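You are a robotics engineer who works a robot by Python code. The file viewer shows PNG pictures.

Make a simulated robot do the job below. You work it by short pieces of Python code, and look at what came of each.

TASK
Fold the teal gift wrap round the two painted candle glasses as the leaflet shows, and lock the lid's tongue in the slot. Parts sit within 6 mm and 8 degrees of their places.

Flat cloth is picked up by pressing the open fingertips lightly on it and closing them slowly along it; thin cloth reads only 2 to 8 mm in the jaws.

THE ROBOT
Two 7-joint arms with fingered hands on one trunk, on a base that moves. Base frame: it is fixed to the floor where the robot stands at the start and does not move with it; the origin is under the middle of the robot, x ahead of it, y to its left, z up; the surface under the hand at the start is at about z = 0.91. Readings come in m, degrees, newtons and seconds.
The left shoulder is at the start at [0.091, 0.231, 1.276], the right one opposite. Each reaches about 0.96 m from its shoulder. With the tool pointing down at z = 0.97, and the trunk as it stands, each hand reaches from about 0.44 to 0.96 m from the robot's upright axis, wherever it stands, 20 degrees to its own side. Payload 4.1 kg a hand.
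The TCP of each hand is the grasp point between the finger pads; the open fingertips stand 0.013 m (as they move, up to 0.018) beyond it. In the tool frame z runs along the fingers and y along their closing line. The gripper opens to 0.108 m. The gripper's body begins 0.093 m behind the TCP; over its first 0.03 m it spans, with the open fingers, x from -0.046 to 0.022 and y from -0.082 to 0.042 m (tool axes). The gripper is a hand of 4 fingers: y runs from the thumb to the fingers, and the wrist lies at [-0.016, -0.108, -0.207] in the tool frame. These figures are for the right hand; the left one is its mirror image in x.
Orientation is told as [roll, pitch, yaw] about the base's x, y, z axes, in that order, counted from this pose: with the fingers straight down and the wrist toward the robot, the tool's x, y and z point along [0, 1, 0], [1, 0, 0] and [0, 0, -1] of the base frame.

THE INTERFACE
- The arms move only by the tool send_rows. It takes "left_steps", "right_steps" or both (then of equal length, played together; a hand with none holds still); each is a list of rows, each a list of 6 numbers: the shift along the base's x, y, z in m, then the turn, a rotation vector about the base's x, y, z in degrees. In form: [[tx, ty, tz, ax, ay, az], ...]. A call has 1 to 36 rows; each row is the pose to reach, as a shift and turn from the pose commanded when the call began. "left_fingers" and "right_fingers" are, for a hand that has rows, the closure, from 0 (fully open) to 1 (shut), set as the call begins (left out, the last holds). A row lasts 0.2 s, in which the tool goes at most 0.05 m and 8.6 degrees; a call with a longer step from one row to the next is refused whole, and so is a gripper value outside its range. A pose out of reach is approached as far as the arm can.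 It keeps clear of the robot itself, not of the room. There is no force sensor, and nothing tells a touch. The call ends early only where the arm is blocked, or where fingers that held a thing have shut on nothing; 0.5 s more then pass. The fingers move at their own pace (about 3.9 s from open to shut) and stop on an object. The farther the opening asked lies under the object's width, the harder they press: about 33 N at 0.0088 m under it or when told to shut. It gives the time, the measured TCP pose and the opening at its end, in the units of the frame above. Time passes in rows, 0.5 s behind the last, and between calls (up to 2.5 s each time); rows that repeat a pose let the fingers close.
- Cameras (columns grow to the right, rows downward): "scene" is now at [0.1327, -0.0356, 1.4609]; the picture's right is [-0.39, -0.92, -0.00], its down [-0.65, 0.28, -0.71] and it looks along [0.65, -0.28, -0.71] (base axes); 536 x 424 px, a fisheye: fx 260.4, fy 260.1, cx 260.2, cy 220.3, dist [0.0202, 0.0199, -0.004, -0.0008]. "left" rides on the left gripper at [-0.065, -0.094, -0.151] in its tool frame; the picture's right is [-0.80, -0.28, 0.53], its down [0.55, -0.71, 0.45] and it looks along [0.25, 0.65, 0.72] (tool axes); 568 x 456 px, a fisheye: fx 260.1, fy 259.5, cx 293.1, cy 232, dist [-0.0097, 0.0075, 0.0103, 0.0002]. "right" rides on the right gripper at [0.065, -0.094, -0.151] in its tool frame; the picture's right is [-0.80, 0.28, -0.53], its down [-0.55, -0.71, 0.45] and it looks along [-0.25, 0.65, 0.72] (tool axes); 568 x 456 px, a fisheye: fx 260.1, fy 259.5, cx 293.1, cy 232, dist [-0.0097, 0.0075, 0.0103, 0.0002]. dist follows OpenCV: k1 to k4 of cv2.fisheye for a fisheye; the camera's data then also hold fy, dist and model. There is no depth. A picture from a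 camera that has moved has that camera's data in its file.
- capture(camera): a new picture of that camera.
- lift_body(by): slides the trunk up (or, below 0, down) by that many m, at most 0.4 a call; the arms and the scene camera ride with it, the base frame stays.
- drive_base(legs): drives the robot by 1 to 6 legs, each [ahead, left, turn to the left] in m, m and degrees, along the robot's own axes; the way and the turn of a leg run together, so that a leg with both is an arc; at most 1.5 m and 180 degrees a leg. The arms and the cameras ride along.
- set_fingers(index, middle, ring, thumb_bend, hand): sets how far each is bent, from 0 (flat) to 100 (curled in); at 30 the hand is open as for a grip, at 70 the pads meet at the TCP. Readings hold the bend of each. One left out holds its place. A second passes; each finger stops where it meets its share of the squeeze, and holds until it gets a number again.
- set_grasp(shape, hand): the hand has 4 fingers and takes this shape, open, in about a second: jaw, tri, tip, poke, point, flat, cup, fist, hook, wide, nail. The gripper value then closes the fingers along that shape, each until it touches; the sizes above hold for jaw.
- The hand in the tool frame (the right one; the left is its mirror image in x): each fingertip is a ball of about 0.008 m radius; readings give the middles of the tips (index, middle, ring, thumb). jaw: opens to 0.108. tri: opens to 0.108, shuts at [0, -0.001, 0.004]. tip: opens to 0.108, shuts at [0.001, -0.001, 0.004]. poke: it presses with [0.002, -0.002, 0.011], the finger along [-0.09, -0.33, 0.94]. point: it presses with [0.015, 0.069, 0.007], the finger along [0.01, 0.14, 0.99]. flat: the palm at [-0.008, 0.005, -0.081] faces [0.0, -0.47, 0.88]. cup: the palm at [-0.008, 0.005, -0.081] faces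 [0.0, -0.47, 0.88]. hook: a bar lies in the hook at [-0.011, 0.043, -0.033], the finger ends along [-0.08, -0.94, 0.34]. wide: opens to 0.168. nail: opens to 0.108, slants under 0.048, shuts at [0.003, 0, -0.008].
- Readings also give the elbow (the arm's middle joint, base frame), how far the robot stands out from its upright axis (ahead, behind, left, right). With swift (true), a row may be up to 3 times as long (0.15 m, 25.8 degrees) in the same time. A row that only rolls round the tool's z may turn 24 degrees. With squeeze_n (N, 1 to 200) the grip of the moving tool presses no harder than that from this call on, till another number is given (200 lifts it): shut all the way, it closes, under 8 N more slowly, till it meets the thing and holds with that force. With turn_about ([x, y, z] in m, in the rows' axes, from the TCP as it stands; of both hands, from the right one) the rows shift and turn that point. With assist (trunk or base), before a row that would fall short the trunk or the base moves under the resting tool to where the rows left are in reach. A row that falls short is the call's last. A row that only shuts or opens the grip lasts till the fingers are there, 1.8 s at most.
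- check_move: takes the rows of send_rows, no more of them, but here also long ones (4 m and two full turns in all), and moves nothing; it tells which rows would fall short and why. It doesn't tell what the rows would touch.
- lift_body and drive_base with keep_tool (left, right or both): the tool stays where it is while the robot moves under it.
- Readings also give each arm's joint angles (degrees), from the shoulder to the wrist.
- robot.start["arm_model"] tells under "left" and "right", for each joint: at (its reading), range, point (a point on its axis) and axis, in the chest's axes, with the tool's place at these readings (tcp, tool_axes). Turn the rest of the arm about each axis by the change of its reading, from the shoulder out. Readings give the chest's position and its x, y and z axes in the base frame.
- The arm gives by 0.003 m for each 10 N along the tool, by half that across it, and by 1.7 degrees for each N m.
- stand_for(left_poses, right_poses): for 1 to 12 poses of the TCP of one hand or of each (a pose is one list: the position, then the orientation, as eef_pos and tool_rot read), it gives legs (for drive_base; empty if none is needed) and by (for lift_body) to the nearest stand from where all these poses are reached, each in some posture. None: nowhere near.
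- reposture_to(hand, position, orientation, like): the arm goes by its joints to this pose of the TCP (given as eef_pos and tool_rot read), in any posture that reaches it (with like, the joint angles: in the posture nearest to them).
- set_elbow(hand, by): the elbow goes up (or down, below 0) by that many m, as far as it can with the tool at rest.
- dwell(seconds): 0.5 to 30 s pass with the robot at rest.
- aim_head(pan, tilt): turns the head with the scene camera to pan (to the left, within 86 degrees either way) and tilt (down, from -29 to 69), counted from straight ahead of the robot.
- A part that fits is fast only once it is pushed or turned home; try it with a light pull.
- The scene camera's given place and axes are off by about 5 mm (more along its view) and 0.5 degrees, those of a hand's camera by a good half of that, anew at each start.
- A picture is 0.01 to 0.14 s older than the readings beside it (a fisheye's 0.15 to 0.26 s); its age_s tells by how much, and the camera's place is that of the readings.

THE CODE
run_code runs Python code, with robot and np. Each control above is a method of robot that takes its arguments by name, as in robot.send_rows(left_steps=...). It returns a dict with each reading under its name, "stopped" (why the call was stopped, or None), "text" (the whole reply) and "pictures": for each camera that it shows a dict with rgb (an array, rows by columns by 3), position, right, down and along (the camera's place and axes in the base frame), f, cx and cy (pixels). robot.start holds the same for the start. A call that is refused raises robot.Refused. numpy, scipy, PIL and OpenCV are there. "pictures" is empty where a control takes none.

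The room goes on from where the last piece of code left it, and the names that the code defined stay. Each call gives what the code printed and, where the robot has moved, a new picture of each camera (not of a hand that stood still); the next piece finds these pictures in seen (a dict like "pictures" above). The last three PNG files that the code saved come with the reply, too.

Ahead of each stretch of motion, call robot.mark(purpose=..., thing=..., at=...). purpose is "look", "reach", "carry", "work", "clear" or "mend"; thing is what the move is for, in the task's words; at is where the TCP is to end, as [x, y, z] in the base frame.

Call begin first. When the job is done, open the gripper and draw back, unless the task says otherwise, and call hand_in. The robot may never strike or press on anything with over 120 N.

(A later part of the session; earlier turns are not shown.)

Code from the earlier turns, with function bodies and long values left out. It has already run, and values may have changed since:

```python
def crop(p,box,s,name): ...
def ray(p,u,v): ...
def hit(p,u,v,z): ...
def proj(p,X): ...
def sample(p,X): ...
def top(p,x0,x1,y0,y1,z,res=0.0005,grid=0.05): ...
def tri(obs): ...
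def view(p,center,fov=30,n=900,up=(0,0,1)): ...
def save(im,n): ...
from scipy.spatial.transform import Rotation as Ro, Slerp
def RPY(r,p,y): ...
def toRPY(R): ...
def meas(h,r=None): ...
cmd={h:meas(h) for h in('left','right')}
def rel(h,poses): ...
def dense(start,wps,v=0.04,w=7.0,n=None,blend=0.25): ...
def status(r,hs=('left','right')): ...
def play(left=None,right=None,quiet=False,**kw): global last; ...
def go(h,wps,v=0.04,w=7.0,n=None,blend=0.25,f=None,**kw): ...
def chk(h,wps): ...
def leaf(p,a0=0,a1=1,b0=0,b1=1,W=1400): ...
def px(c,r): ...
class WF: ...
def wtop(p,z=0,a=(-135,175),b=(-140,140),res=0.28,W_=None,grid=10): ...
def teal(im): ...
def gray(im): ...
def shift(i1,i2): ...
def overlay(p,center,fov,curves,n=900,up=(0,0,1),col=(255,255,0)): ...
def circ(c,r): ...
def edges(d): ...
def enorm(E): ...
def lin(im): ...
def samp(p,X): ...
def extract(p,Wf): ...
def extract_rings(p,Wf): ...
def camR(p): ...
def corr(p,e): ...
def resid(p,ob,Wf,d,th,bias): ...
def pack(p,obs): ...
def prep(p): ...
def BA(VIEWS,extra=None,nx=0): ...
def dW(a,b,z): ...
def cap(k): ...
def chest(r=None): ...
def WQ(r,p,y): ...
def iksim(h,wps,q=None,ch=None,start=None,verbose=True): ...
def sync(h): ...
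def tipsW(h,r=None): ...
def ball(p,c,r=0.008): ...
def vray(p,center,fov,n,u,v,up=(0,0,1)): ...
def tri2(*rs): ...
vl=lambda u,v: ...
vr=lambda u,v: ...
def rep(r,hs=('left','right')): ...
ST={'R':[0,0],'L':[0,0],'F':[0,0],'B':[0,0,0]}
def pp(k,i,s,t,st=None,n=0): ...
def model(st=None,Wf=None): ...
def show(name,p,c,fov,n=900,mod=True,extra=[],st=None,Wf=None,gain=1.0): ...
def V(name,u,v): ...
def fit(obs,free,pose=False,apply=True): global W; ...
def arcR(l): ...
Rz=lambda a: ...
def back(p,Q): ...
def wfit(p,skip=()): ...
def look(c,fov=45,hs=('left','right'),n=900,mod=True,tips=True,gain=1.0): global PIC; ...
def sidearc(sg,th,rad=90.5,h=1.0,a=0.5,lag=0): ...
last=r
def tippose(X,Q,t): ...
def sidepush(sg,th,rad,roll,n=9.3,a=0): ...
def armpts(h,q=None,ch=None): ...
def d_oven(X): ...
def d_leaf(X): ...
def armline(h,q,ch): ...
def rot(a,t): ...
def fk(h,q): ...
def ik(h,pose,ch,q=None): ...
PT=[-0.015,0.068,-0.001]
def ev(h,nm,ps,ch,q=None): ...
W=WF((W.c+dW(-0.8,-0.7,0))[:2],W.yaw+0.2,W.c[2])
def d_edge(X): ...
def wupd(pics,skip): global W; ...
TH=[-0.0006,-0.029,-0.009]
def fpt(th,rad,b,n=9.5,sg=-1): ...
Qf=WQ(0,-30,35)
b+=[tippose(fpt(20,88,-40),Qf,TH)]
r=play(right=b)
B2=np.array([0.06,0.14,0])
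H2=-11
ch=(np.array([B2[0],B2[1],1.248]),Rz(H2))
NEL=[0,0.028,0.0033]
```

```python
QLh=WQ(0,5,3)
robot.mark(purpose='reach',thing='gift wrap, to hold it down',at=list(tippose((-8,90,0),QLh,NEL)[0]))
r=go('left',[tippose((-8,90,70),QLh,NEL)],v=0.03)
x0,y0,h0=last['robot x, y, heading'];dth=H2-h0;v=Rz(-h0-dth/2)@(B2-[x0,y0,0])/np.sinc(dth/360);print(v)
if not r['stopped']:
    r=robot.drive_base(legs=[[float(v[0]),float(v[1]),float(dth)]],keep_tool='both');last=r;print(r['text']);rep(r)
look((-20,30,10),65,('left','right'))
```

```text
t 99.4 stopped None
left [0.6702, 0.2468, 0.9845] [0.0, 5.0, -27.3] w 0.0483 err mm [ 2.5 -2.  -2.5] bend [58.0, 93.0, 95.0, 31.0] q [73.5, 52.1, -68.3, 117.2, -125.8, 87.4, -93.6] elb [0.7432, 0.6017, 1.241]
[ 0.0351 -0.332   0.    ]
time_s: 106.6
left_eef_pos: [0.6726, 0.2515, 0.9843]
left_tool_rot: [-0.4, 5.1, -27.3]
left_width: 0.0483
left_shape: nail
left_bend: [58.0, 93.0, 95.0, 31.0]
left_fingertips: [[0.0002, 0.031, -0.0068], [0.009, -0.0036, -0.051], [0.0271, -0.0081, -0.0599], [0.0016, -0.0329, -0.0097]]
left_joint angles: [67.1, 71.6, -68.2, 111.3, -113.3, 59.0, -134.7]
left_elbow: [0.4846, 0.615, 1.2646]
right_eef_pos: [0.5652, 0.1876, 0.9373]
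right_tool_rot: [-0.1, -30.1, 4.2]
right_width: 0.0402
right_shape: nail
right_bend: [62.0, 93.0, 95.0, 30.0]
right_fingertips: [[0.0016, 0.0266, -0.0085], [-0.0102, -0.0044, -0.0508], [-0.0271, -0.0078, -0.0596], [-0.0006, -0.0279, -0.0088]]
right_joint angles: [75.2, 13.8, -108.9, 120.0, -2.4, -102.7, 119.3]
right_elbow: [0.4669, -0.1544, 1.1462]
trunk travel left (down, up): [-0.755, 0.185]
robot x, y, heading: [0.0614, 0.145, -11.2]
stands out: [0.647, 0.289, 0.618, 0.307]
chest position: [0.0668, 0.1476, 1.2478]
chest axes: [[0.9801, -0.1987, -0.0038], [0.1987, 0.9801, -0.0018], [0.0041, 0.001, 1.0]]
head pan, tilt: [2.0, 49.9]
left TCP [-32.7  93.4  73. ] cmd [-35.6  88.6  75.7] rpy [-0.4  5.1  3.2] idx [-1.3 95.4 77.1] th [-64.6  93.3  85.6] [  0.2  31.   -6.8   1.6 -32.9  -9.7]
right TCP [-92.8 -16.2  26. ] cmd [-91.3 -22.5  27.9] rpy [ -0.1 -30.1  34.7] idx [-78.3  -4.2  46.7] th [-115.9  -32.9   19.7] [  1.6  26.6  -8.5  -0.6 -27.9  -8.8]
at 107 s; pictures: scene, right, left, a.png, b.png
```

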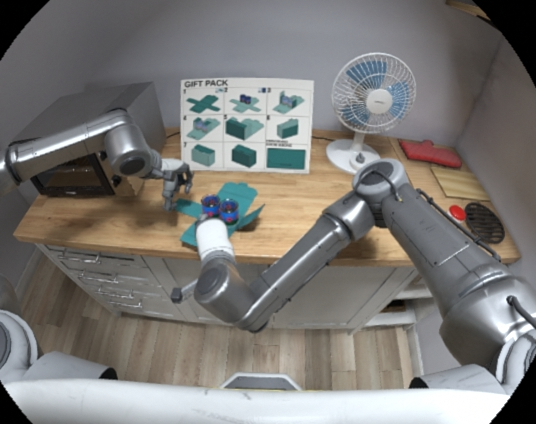

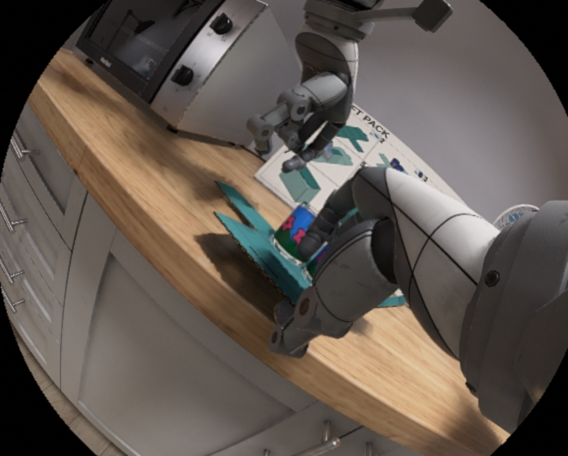

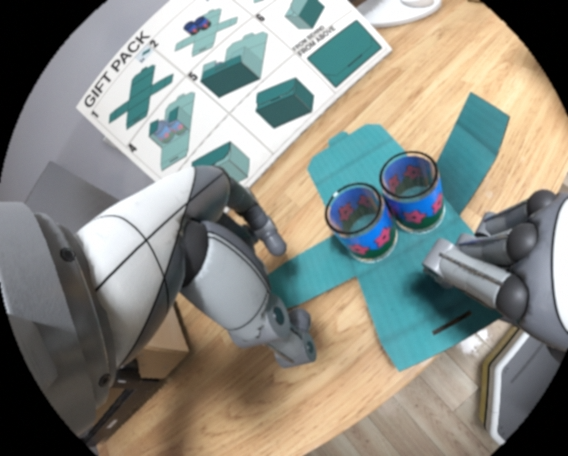

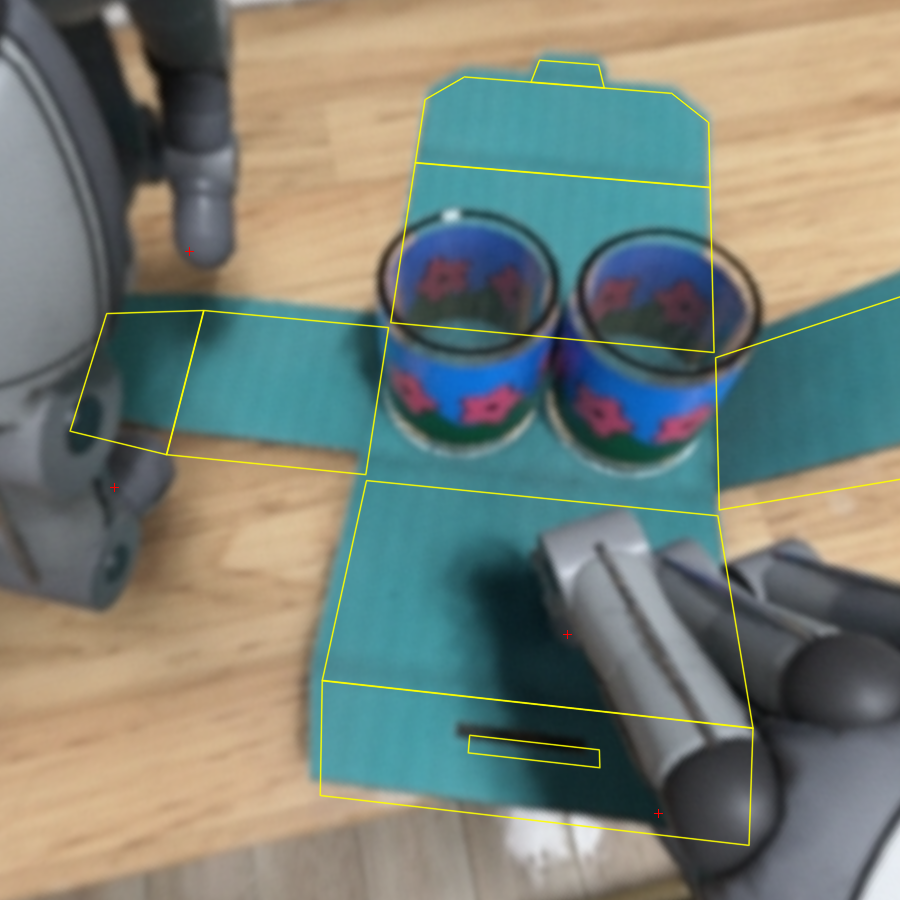

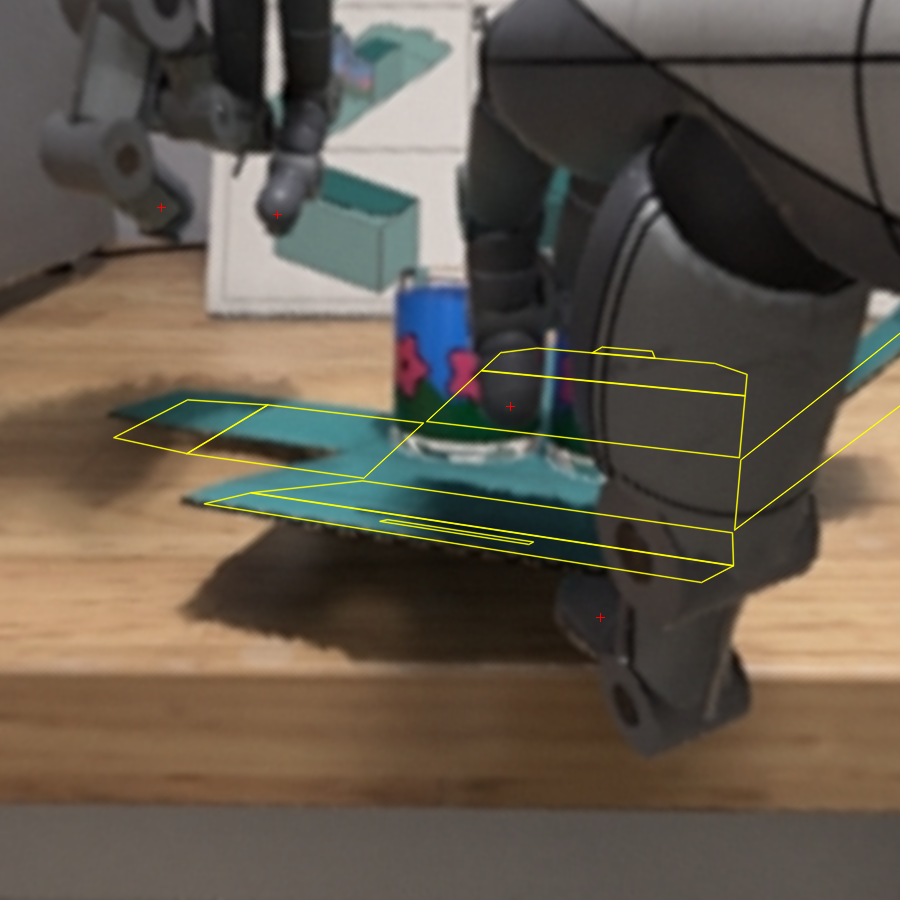

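```python
sync('left');sync('right')
W=WF((W.c+dW(2,2,0))[:2],W.yaw,W.c[2])
a=dense(cmd['left'],[tippose((-9,90,12),QLh,NEL)],n=4)+[tippose((-9,90,z),QLh,NEL) for z in(4,-1.5,-4)]
r=play(left=a);rep(r)
look((-20,10,10),65,('left','right'))
```

```text
t 108.3 stopped None
left [0.6692, 0.2474, 0.9145] [0.2, 4.8, -27.3] w 0.0473 err mm [-0.3 -2.6  1.5] bend [59.0, 93.0, 95.0, 31.0] q [61.6, 67.6, -70.5, 109.8, -122.6, 55.5, -130.9] elb [0.4921, 0.6019, 1.2241]
left TCP [-35.5  86.1   3.2] cmd [-36.6  88.6   1.7] rpy [0.2 4.8 3.2] idx [-4.5 87.9  8.9] th [-67.6  85.9  15.7] [  0.   30.5  -8.2   1.6 -32.9  -9.7]
right TCP [-94.4 -18.3  25.7] cmd [-94.8 -18.2  26. ] rpy [ -0.1 -30.1  34.7] idx [-79.9  -6.3  46.4] th [-117.5  -35.    19.4] [  1.6  26.6  -8.5  -0.6 -27.9  -8.8]
at 108 s; pictures: scene, left, a.png, b.png
```

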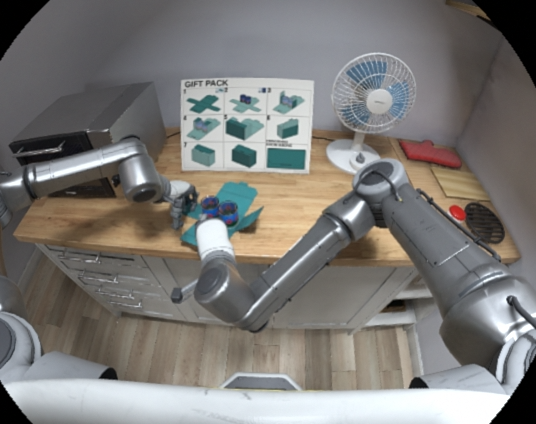

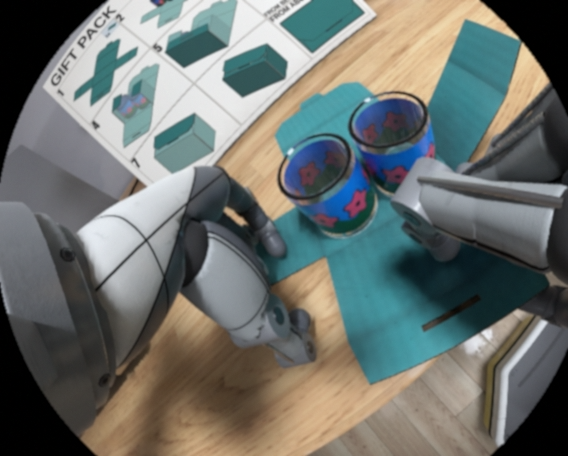

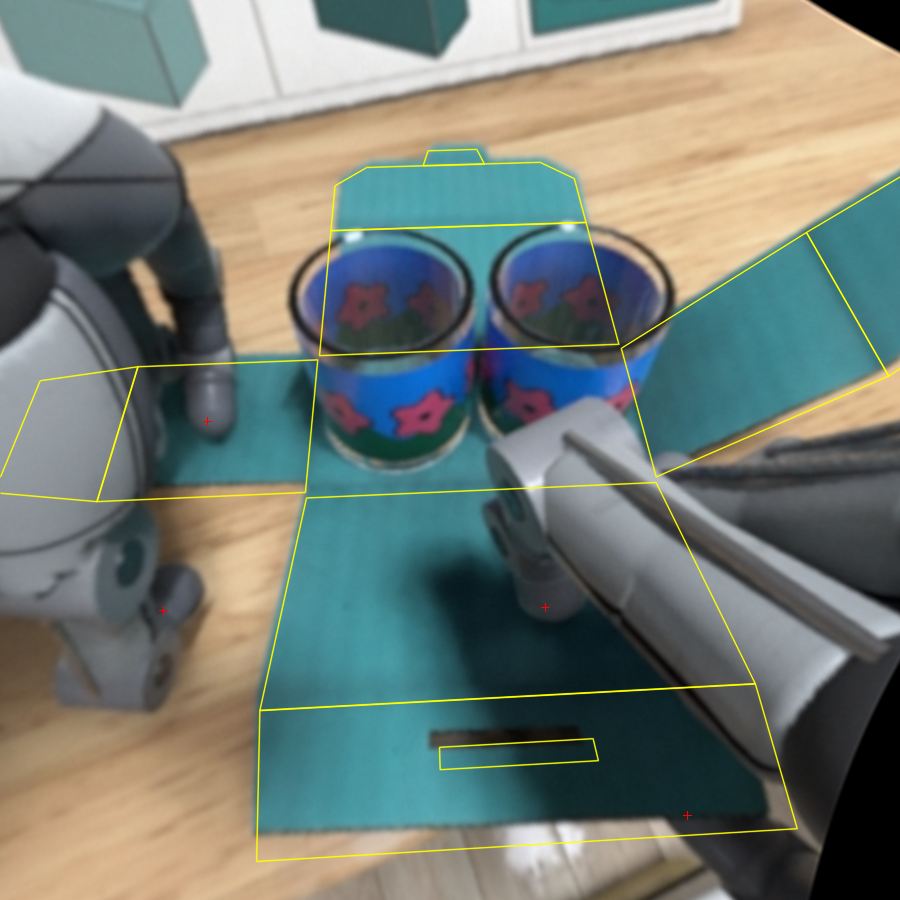

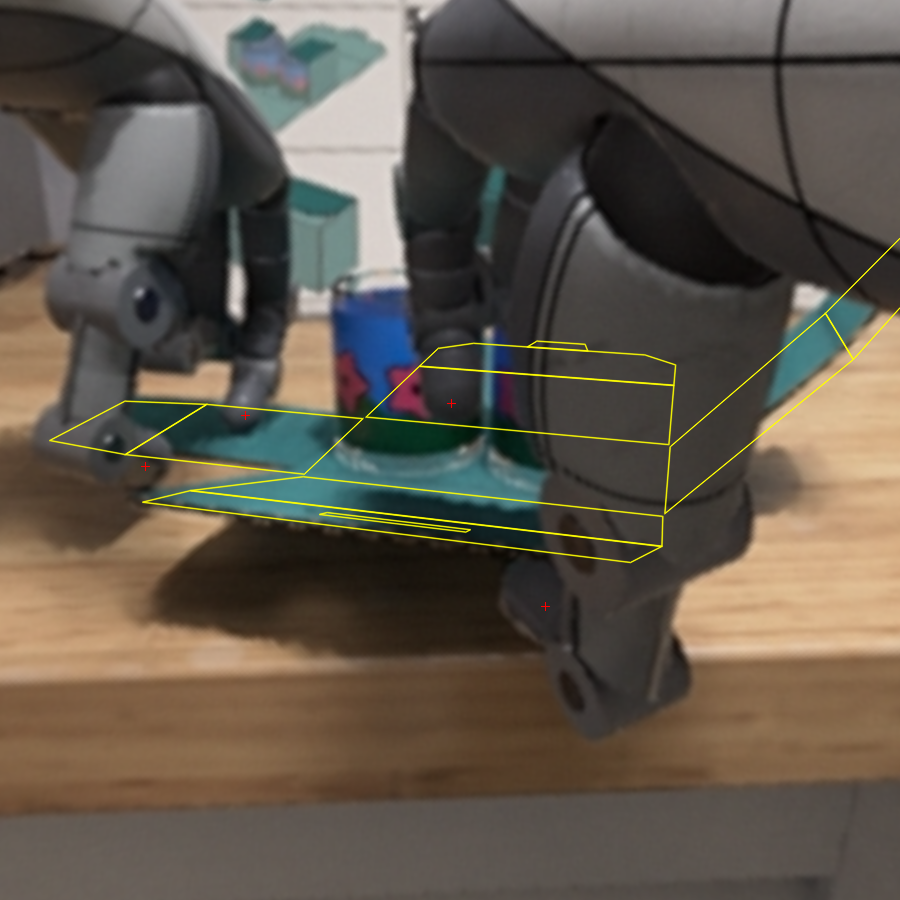

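```python
W=WF((W.c+dW(3,-0.5,0))[:2],W.yaw-0.7,W.c[2])
robot.mark(purpose='work',thing='front panel of the gift wrap',at=list(tippose(fpt(80,80,-35),WQ(15,-28,35),TH)[0]))
b=[tippose(fpt(t,rd,bb),WQ(ro,-30,35),TH) for t,rd,bb,ro in[(23,89,-36,3),(30,87,-36,8),(40,85,-36,13),(51,83,-36,15),(62,81,-35,15),(72,80,-35,15),(78,80,-35,15),(81,80,-35,15)]]
a=[(cmd['left'][0]+[0,0,-0.0015],cmd['left'][1])]
c=robot.check_move(left_steps=rel('left',a*8),right_steps=rel('right',b));print(c['text'][:300])
if 'every row' in c['text']:
    r=play(left=a,right=b);rep(r);ST['F']=[79,0]
    look((-20,10,35),65,('left','right'))
```

```text
every row is in reach
left fingertips at the last pose, as now bent (base frame): [[0.697, 0.234, 0.918], [0.674, 0.256, 0.964], [0.679, 0.274, 0.973], [0.643, 0.265, 0.924]]
right fingertips at the last pose, as now bent (base frame): [[0.645, 0.152, 1.017], [0.6, 0.128, 1.035], [0.596, 0.109, 1.03
t 111.1 stopped None
left [0.6692, 0.2474, 0.9143] [0.2, 4.4, -27.5] w 0.0476 err mm [-0.3 -2.6  2.8] bend [59.0, 93.0, 95.0, 31.0] q [61.4, 67.7, -70.4, 109.8, -122.7, 55.1, -131.0] elb [0.4897, 0.6066, 1.2302]
right [0.6259, 0.1517, 0.9975] [15.1, -30.0, 3.5] w 0.0397 err mm [ 0.3 -2.9  1.6] bend [62.0, 93.0, 95.0, 30.0] q [78.1, 30.5, -103.5, 122.0, -7.1, -77.6, 124.2] elb [0.4492, -0.2534, 1.198]
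left TCP [-39.6  86.2   3. ] cmd [-40.7  88.6   0.2] rpy [0.2 4.4 3.7] idx [-8.6 88.1  8.9] th [-71.7  85.6  15.2] [  0.   30.5  -8.2   1.6 -32.9  -9.7]
right TCP [-27.  -18.1  86.2] cmd [-28.8 -15.8  84.6] rpy [ 15.1 -30.   34.7] idx [-11.3  -8.  107. ] th [-48.1 -36.3  79.9] [  1.6  26.6  -8.5  -0.7 -27.1  -8.8]
at 111 s; pictures: scene, right, a.png, b.png
```

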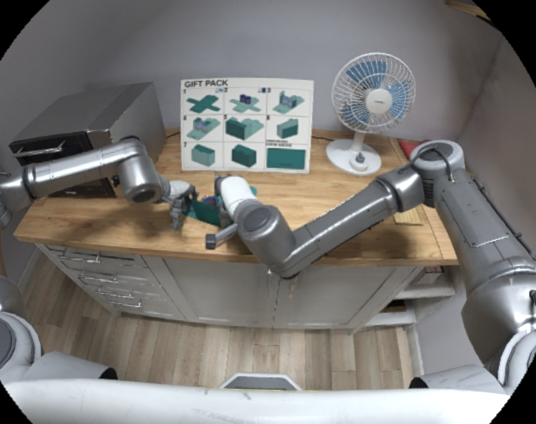

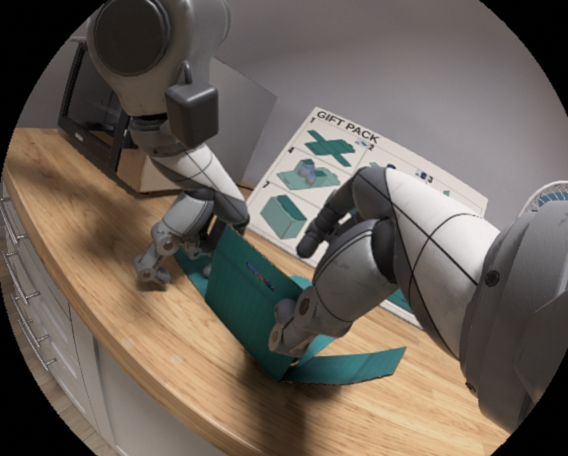

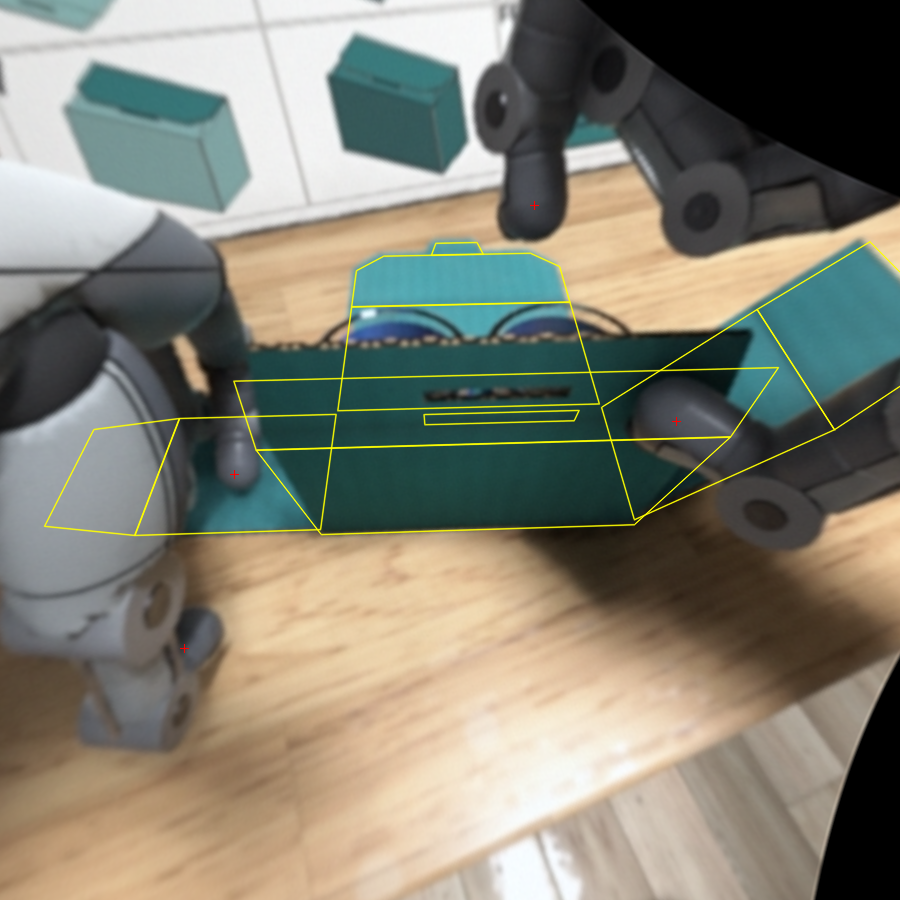

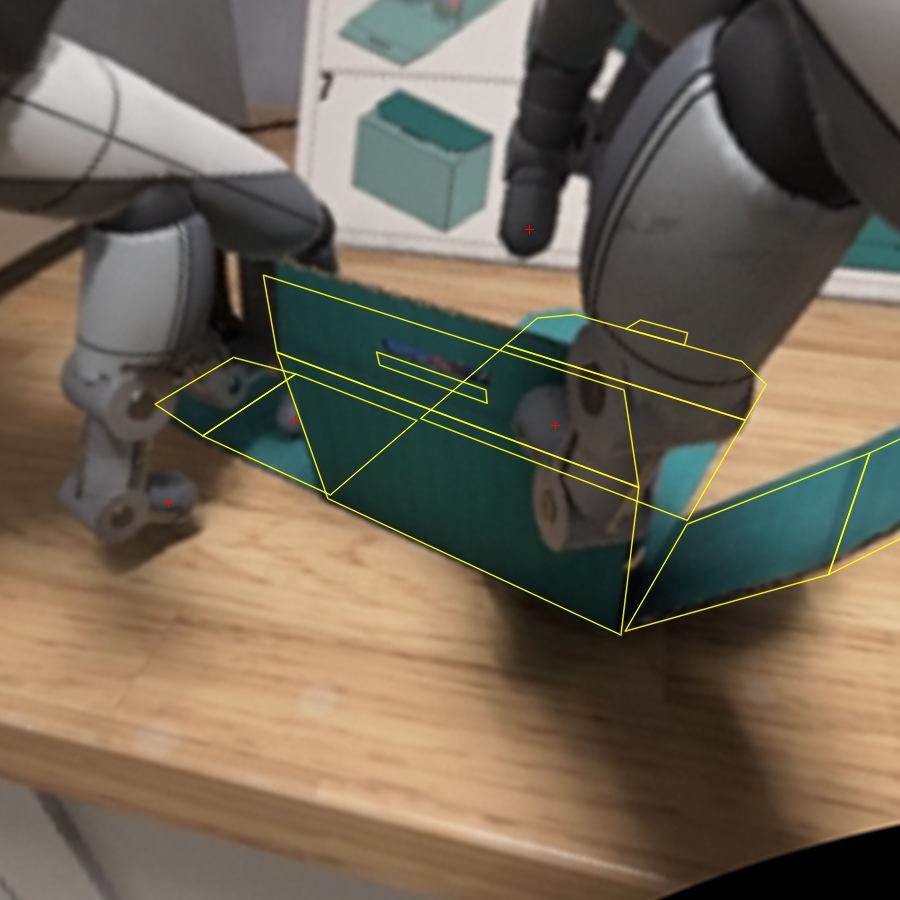

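```python
fit([(('F',1,28.3,-50.5),V('a',752,331)),(('F',1,28.3,50.5),V('a',247,347)),(('F',1,12.2,16.3),V('a',425,396)),(('F',1,12.2,-16.3),V('a',571,392)),(('F',1,28.3,50.5),V('b',277,260)),(('F',1,12.2,16.3),V('b',384,345)),(('F',1,0,56),V('b',283,343))],[('F',0),('F',1)])
def hand_spheres(h,pose,tips=None):
    t=np.array(tips if tips is not None else last[h+'_fingertips'])*1000;m=np.array([1 if h=='right' else -1,1,1]);t=t*m
    S_=[(t[0],9),(t[0]+[0,17,-13],9),((5,max(t[0][1]+20,38),-44),11),((10,38,-85),14),(t[3],9),(t[3]+[0,-22,-10],10),((0,t[3][1]*0.6-24,-52),15),((0,-30,-85),24),
        ((-9,35,-38),11),((-28,33,-42),11),((-9,2,-28),9),((-27,0,-35),9),((-12,38,-85),14),((-34,33,-88),16),((-30,-10,-105),22),((-16,-50,-135),38),((68,-102,-160),25)]
    return np.array([pose[0]+pose[1]@(np.array(c)*m*0.001) for c,_ in S_]),np.array([r for _,r in S_])*0.001
ps=(W(153,0,0),WQ(0,-1,90));c,rr=hand_spheres('right',ps);print('leaflet',((d_leaf(c)-rr)*1000).round())
robot.mark(purpose='reach',thing="lid's tongue",at=list(ps[0]))
Qf2=WQ(15,-30,35)
b=[tippose(fpt(t,rd,bb),Qf2,TH) for t,rd,bb in[(76,80,-35),(64,81,-37),(50,83,-42),(38,86,-54),(36,88,-72)]]
b+=dense(b[-1],[(W(-70,-75,112),WQ(5,-15,50)),(W(60,-50,115),WQ(0,-3,80)),(W(150,-3,55),WQ(0,-1,90)),(W(152,0,20),WQ(0,-1,90))],v=0.032,w=8,blend=0.18)
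c=robot.check_move(right_steps=rel('right',b));print(c['text'][:300])
if 'every row' in c['text']:
    r=play(right=b,right_fingers=0.75);rep(r);ST['F']=[36,0]
    look((140,0,10),40,('left','right'))
    show('c',PIC['left'],(-40,0,20),70)
```

```text
[82.   6.4] res [2.  1.1 0.5 0.5 1.7 1.6 0.7]
leaflet [ 45.  43.  53.  74.  60.  67.  73.  75.  42.  28.  49.  37.  56.  38.  55.  75. 186.]
every row is in reach
right fingertips at the last pose, as now bent (base frame): [[0.802, 0.096, 0.941], [0.794, 0.063, 0.983], [0.807, 0.05, 0.992], [0.775, 0.048, 0.941]]
t 115.3 stopped None
right [0.7905, 0.0727, 0.9289] [0.0, -1.0, 58.8] w 0.0271 err mm [ 2.1 -1.7 -2.4] bend [68.0, 93.0, 95.0, 29.0] q [103.9, 17.8, -142.5, 68.8, 40.3, 22.8, 79.3] elb [0.48, -0.1389, 1.3347]
left TCP [-39.6  86.2   3.1] cmd [-40.7  88.6   0.2] rpy [0.1 4.4 3.7] idx [-8.7 88.2  9. ] th [-71.7  85.7  15.3] [  0.   30.5  -8.2   1.6 -32.9  -9.7]
right TCP [154.7  -0.4  17.6] cmd [152.   0.  20.] rpy [ 0. -1. 90.] idx [153.7  21.7  24.6] th [154.4 -22.5  26.7] [  1.   22.2  -6.6   0.3 -22.   -9.5]
at 115 s; pictures: scene, right, a.png, b.png, c.png
```

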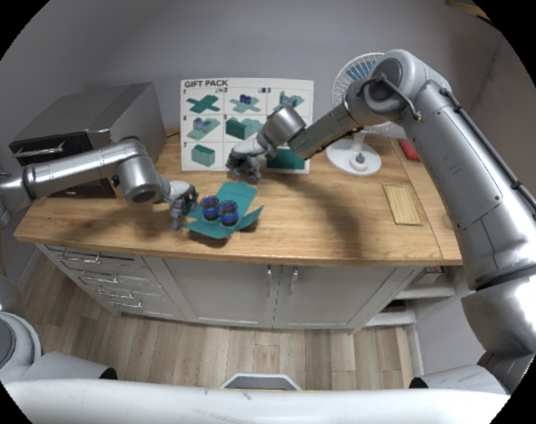

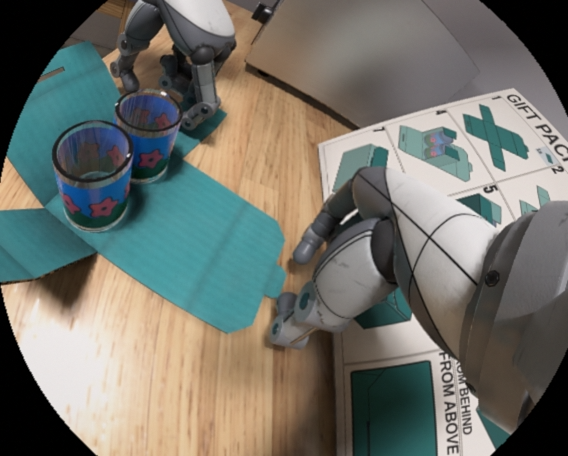

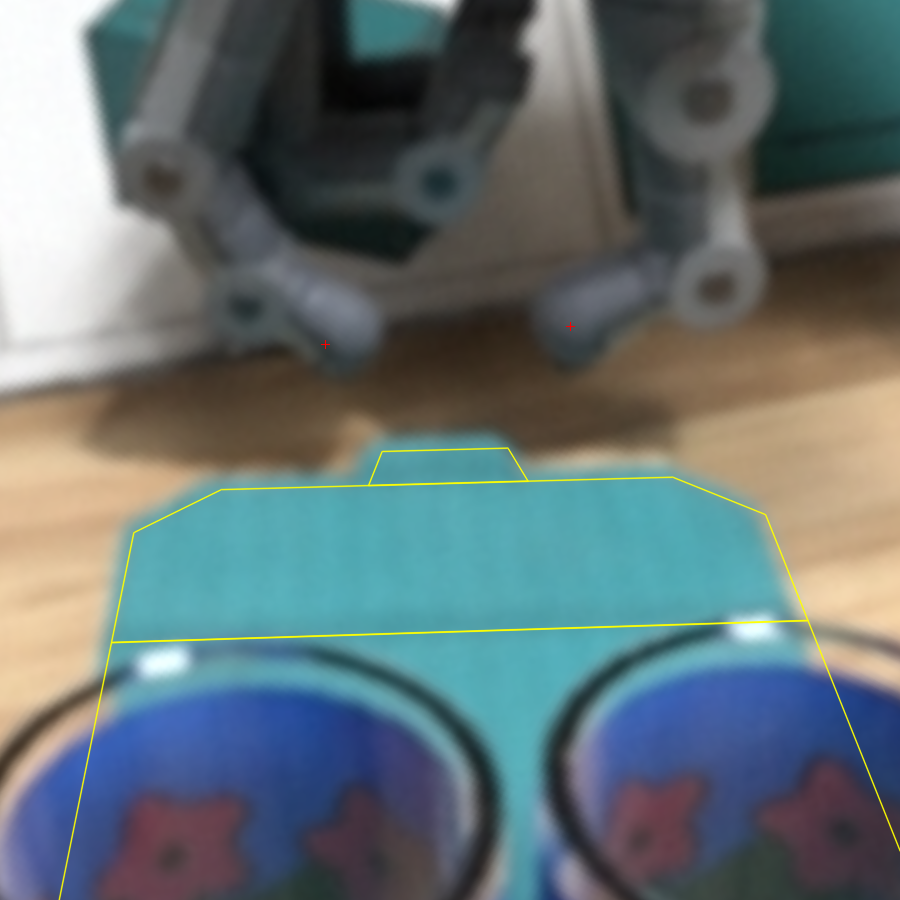

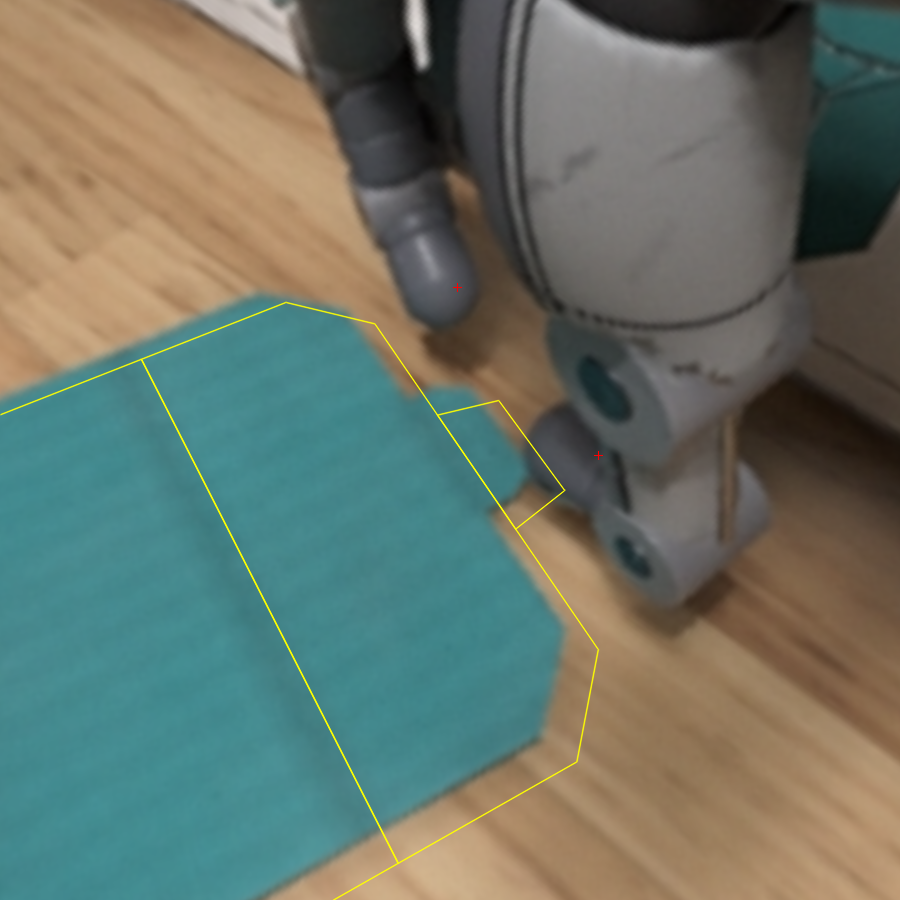

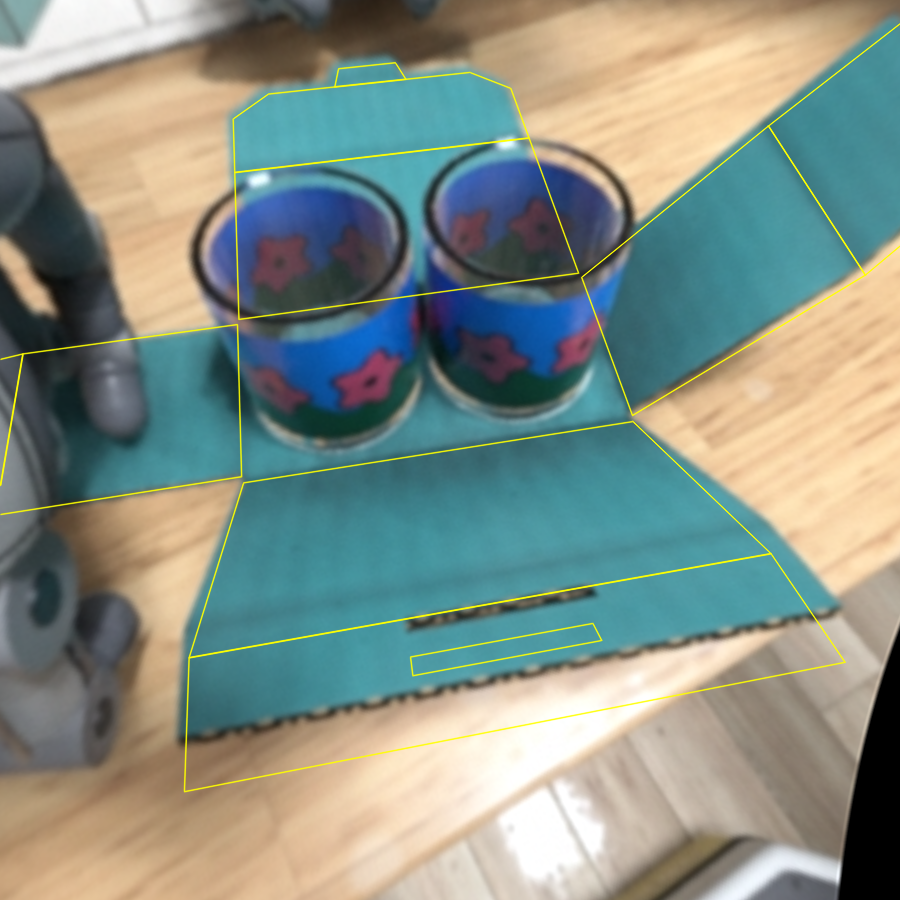

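```python
fit([(('F',1,28.3,-50.5),V('c',841,606)),(('F',1,28.3,50.5),V('c',178,739)),(('F',1,12.2,16.3),V('c',408,625)),(('F',1,12.2,-16.3),V('c',596,591)),(('F',1,0,-56),V('c',770,522)),(('F',1,0,56),V('c',188,627))],[('F',0),('F',1)])
p0,Qt=cmd['right']
r=play(right=[(p0+dW(-2.5,0.7,-5),Qt),(p0+dW(-3.8,1.1,-13),Qt),(p0+dW(-3.8,1.1,-18.8),Qt)]);rep(r)
look((140,0,10),30,('left','right'),mod=False)
```

```text
[41.7  0.6] res [1.6 1.7 0.7 0.3 0.7 1.6]
t 116.2 stopped None
right [0.7849, 0.0761, 0.9136] [-0.1, -1.1, 58.7] w 0.0271 err mm [-0.8 -1.2  1.1] bend [68.0, 93.0, 95.0, 29.0] q [101.3, 18.3, -140.0, 68.1, 36.2, 20.9, 80.7] elb [0.4852, -0.1485, 1.3194]
left TCP [-39.7  86.2   3.2] cmd [-40.7  88.6   0.2] rpy [0.1 4.4 3.7] idx [-8.8 88.2  9.1] th [-71.8  85.7  15.4] [  0.   30.5  -8.2   1.6 -32.9  -9.7]
right TCP [148.1  -0.4   2.3] cmd [148.2   1.1   1.2] rpy [-0.1 -1.1 89.9] idx [147.3  20.9   9.8] th [147.8 -22.6  11.4] [  0.8  21.4  -7.1   0.3 -22.   -9.5]
at 116 s; pictures: scene, right, a.png, b.png
```

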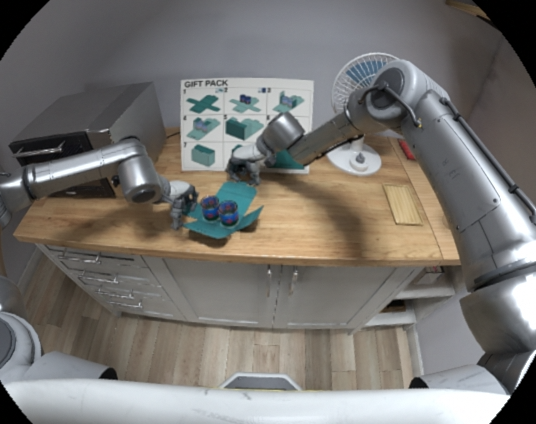

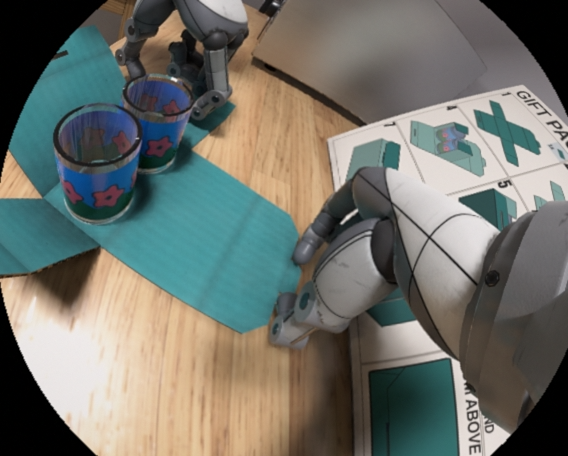

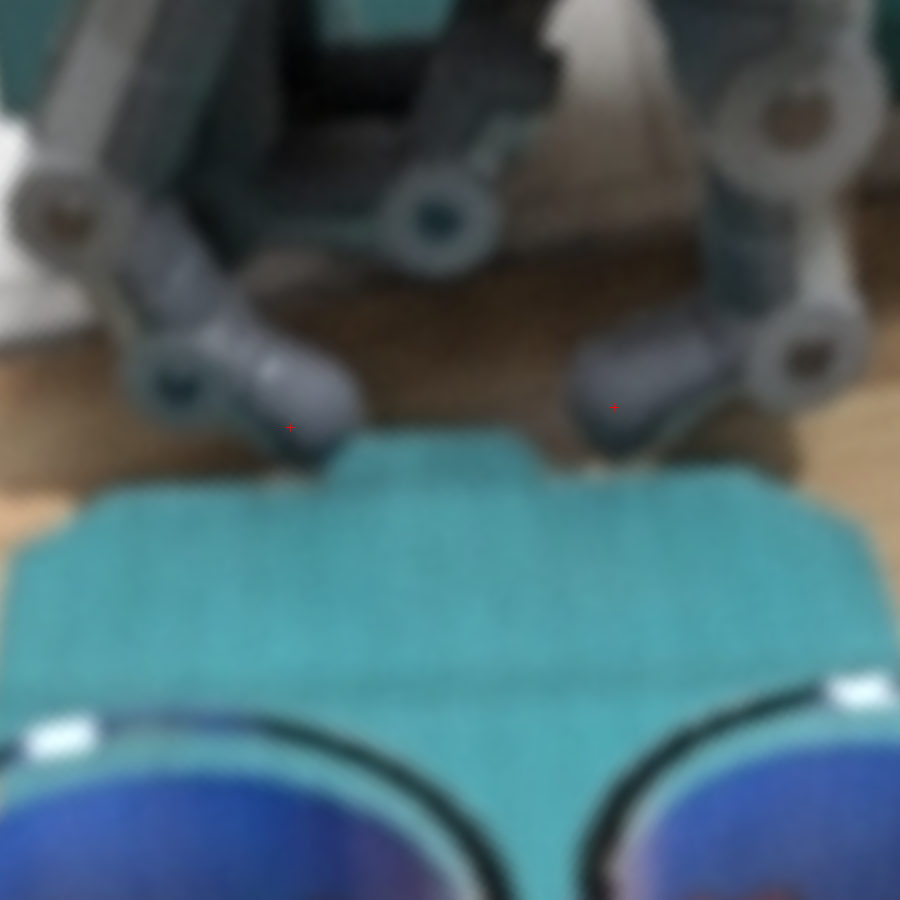

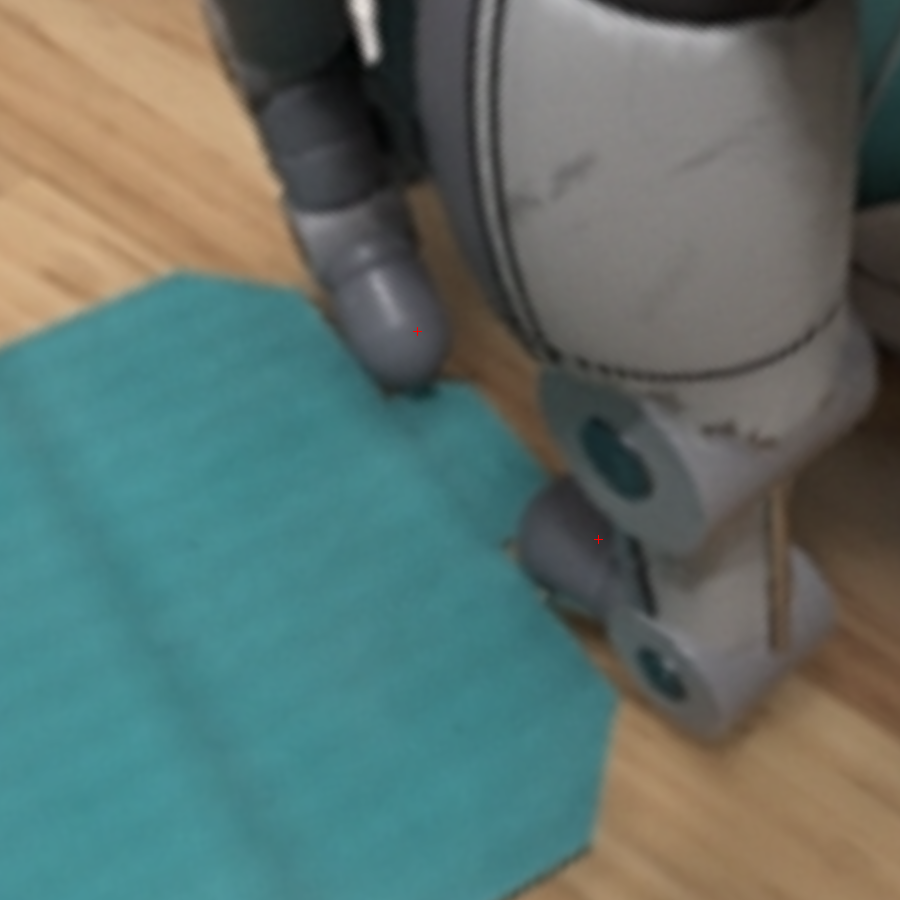

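```python
p1=cmd['right'][0]+dW(1,2.8,-0.8)
def backarc(th,lag=0,sh=0):
    t=np.radians(th);rad=121.6-sh;h=1.5
    return (p1+dW(-121.6+rad*np.cos(t)-h*np.sin(t),0,rad*np.sin(t)+h*np.cos(t)),W.R@Ro.from_euler('y',-(th-lag),degrees=True).as_matrix()@W.R.T@Qt)
arc=[backarc(*x) for x in[(2,0,0),(6,0,0),(12,0,.1),(19,0,.2),(26,1,.4),(34,2,.6),(42,3,.8),(50,5,1),(58,7,1.2),(66,10,1.3),(73,13,1.4),(77,15,1.5)]]
c=robot.check_move(right_steps=rel('right',arc));print(c['text'][:400])
if 'every row' in c['text']:
    r=play(right=[(p1,Qt)],right_fingers=1.0,squeeze_n=8);rep(r,['right'])
    if r['right_width']>0.012:
        robot.mark(purpose='work',thing='back wall of the gift wrap',at=list(arc[-1][0]))
        r=play(right=arc[:5]);rep(r);ST['B']=[26,0,0]
    look((90,0,30),55,('left','right'))
```

```text
every row is in reach
right fingertips at the last pose, as now bent (base frame): [[0.711, 0.148, 1.033], [0.669, 0.144, 1.062], [0.667, 0.14, 1.082], [0.688, 0.112, 1.034]]
t 117.0 stopped None
right [0.7882, 0.0784, 0.9125] [-0.1, -1.1, 58.7] w 0.0173 err mm [ 0.2 -0.8  0.8] bend [70.0, 93.0, 95.0, 30.0] q [101.2, 17.7, -140.3, 67.2, 36.4, 21.3, 81.1] elb [0.4865, -0.1437, 1.3156]
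right TCP [149.8   3.3   1.2] cmd [149.2   3.9   0.4] rpy [-0.1 -1.1 89.9] idx [148.1  22.5   8.9] th [148.9 -10.7  10.5] [  1.7  19.3  -7.3   0.8 -13.8  -9.5]
t 118.6 stopped None
right [0.7781, 0.0834, 0.9685] [-25.0, -0.9, 59.4] w 0.0001 err mm [ 1.5 -2.7  2.4] bend [73.0, 93.0, 95.0, 27.0] q [104.5, 26.4, -126.5, 89.9, 21.5, -16.3, 74.1] elb [0.4694, -0.1795, 1.3587]
left TCP [-39.4  86.3   3.3] cmd [-40.7  88.6   0.2] rpy [0.1 4.4 3.7] idx [-7.5 88.4  8.3] th [-71.5  85.8  15.5] [  0.1  31.5  -7.4   1.6 -32.9  -9.7]
right TCP [138.5   2.3  57.2] cmd [135.9   3.9  54.9] rpy [-25.   -0.9  90.6] idx [133.3   9.4  61.9] th [133.4  -3.7  64.3] [ 2.8  7.2 -6.3  1.7 -5.9 -8.7]
at 119 s; pictures: scene, right, a.png, b.png
```

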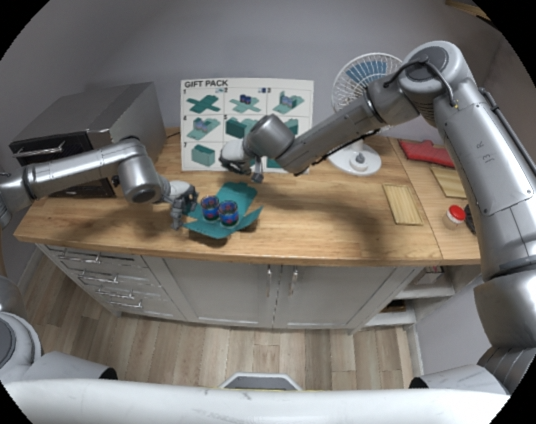

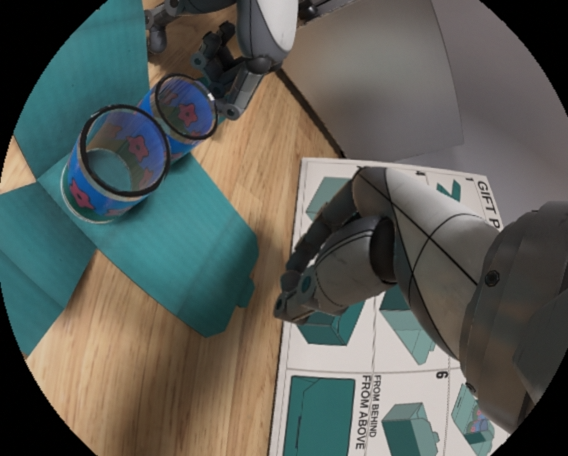

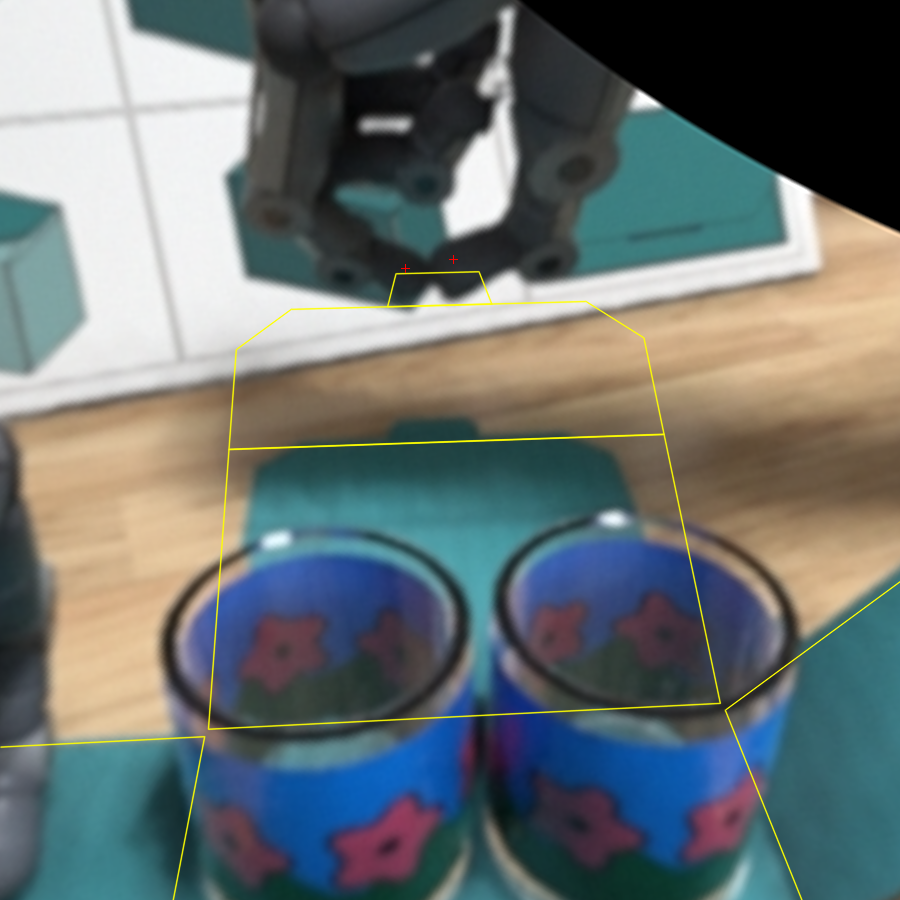

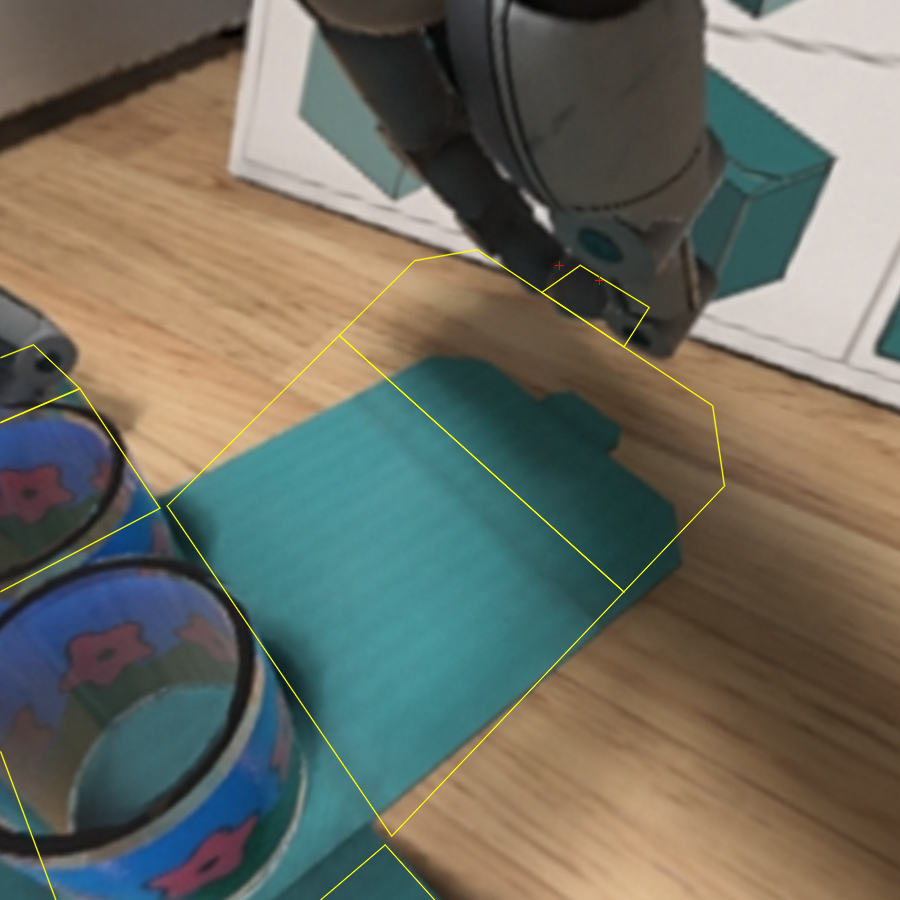

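```python
ST['B']=[2,0,0]
show('a',PIC['left'],(130,0,0),35);show('b',PIC['right'],(120,0,0),45);show('c',PIC['right'],(10,-20,0),60)
```

```text
at 119 s; pictures: a.png, b.png, c.png
```

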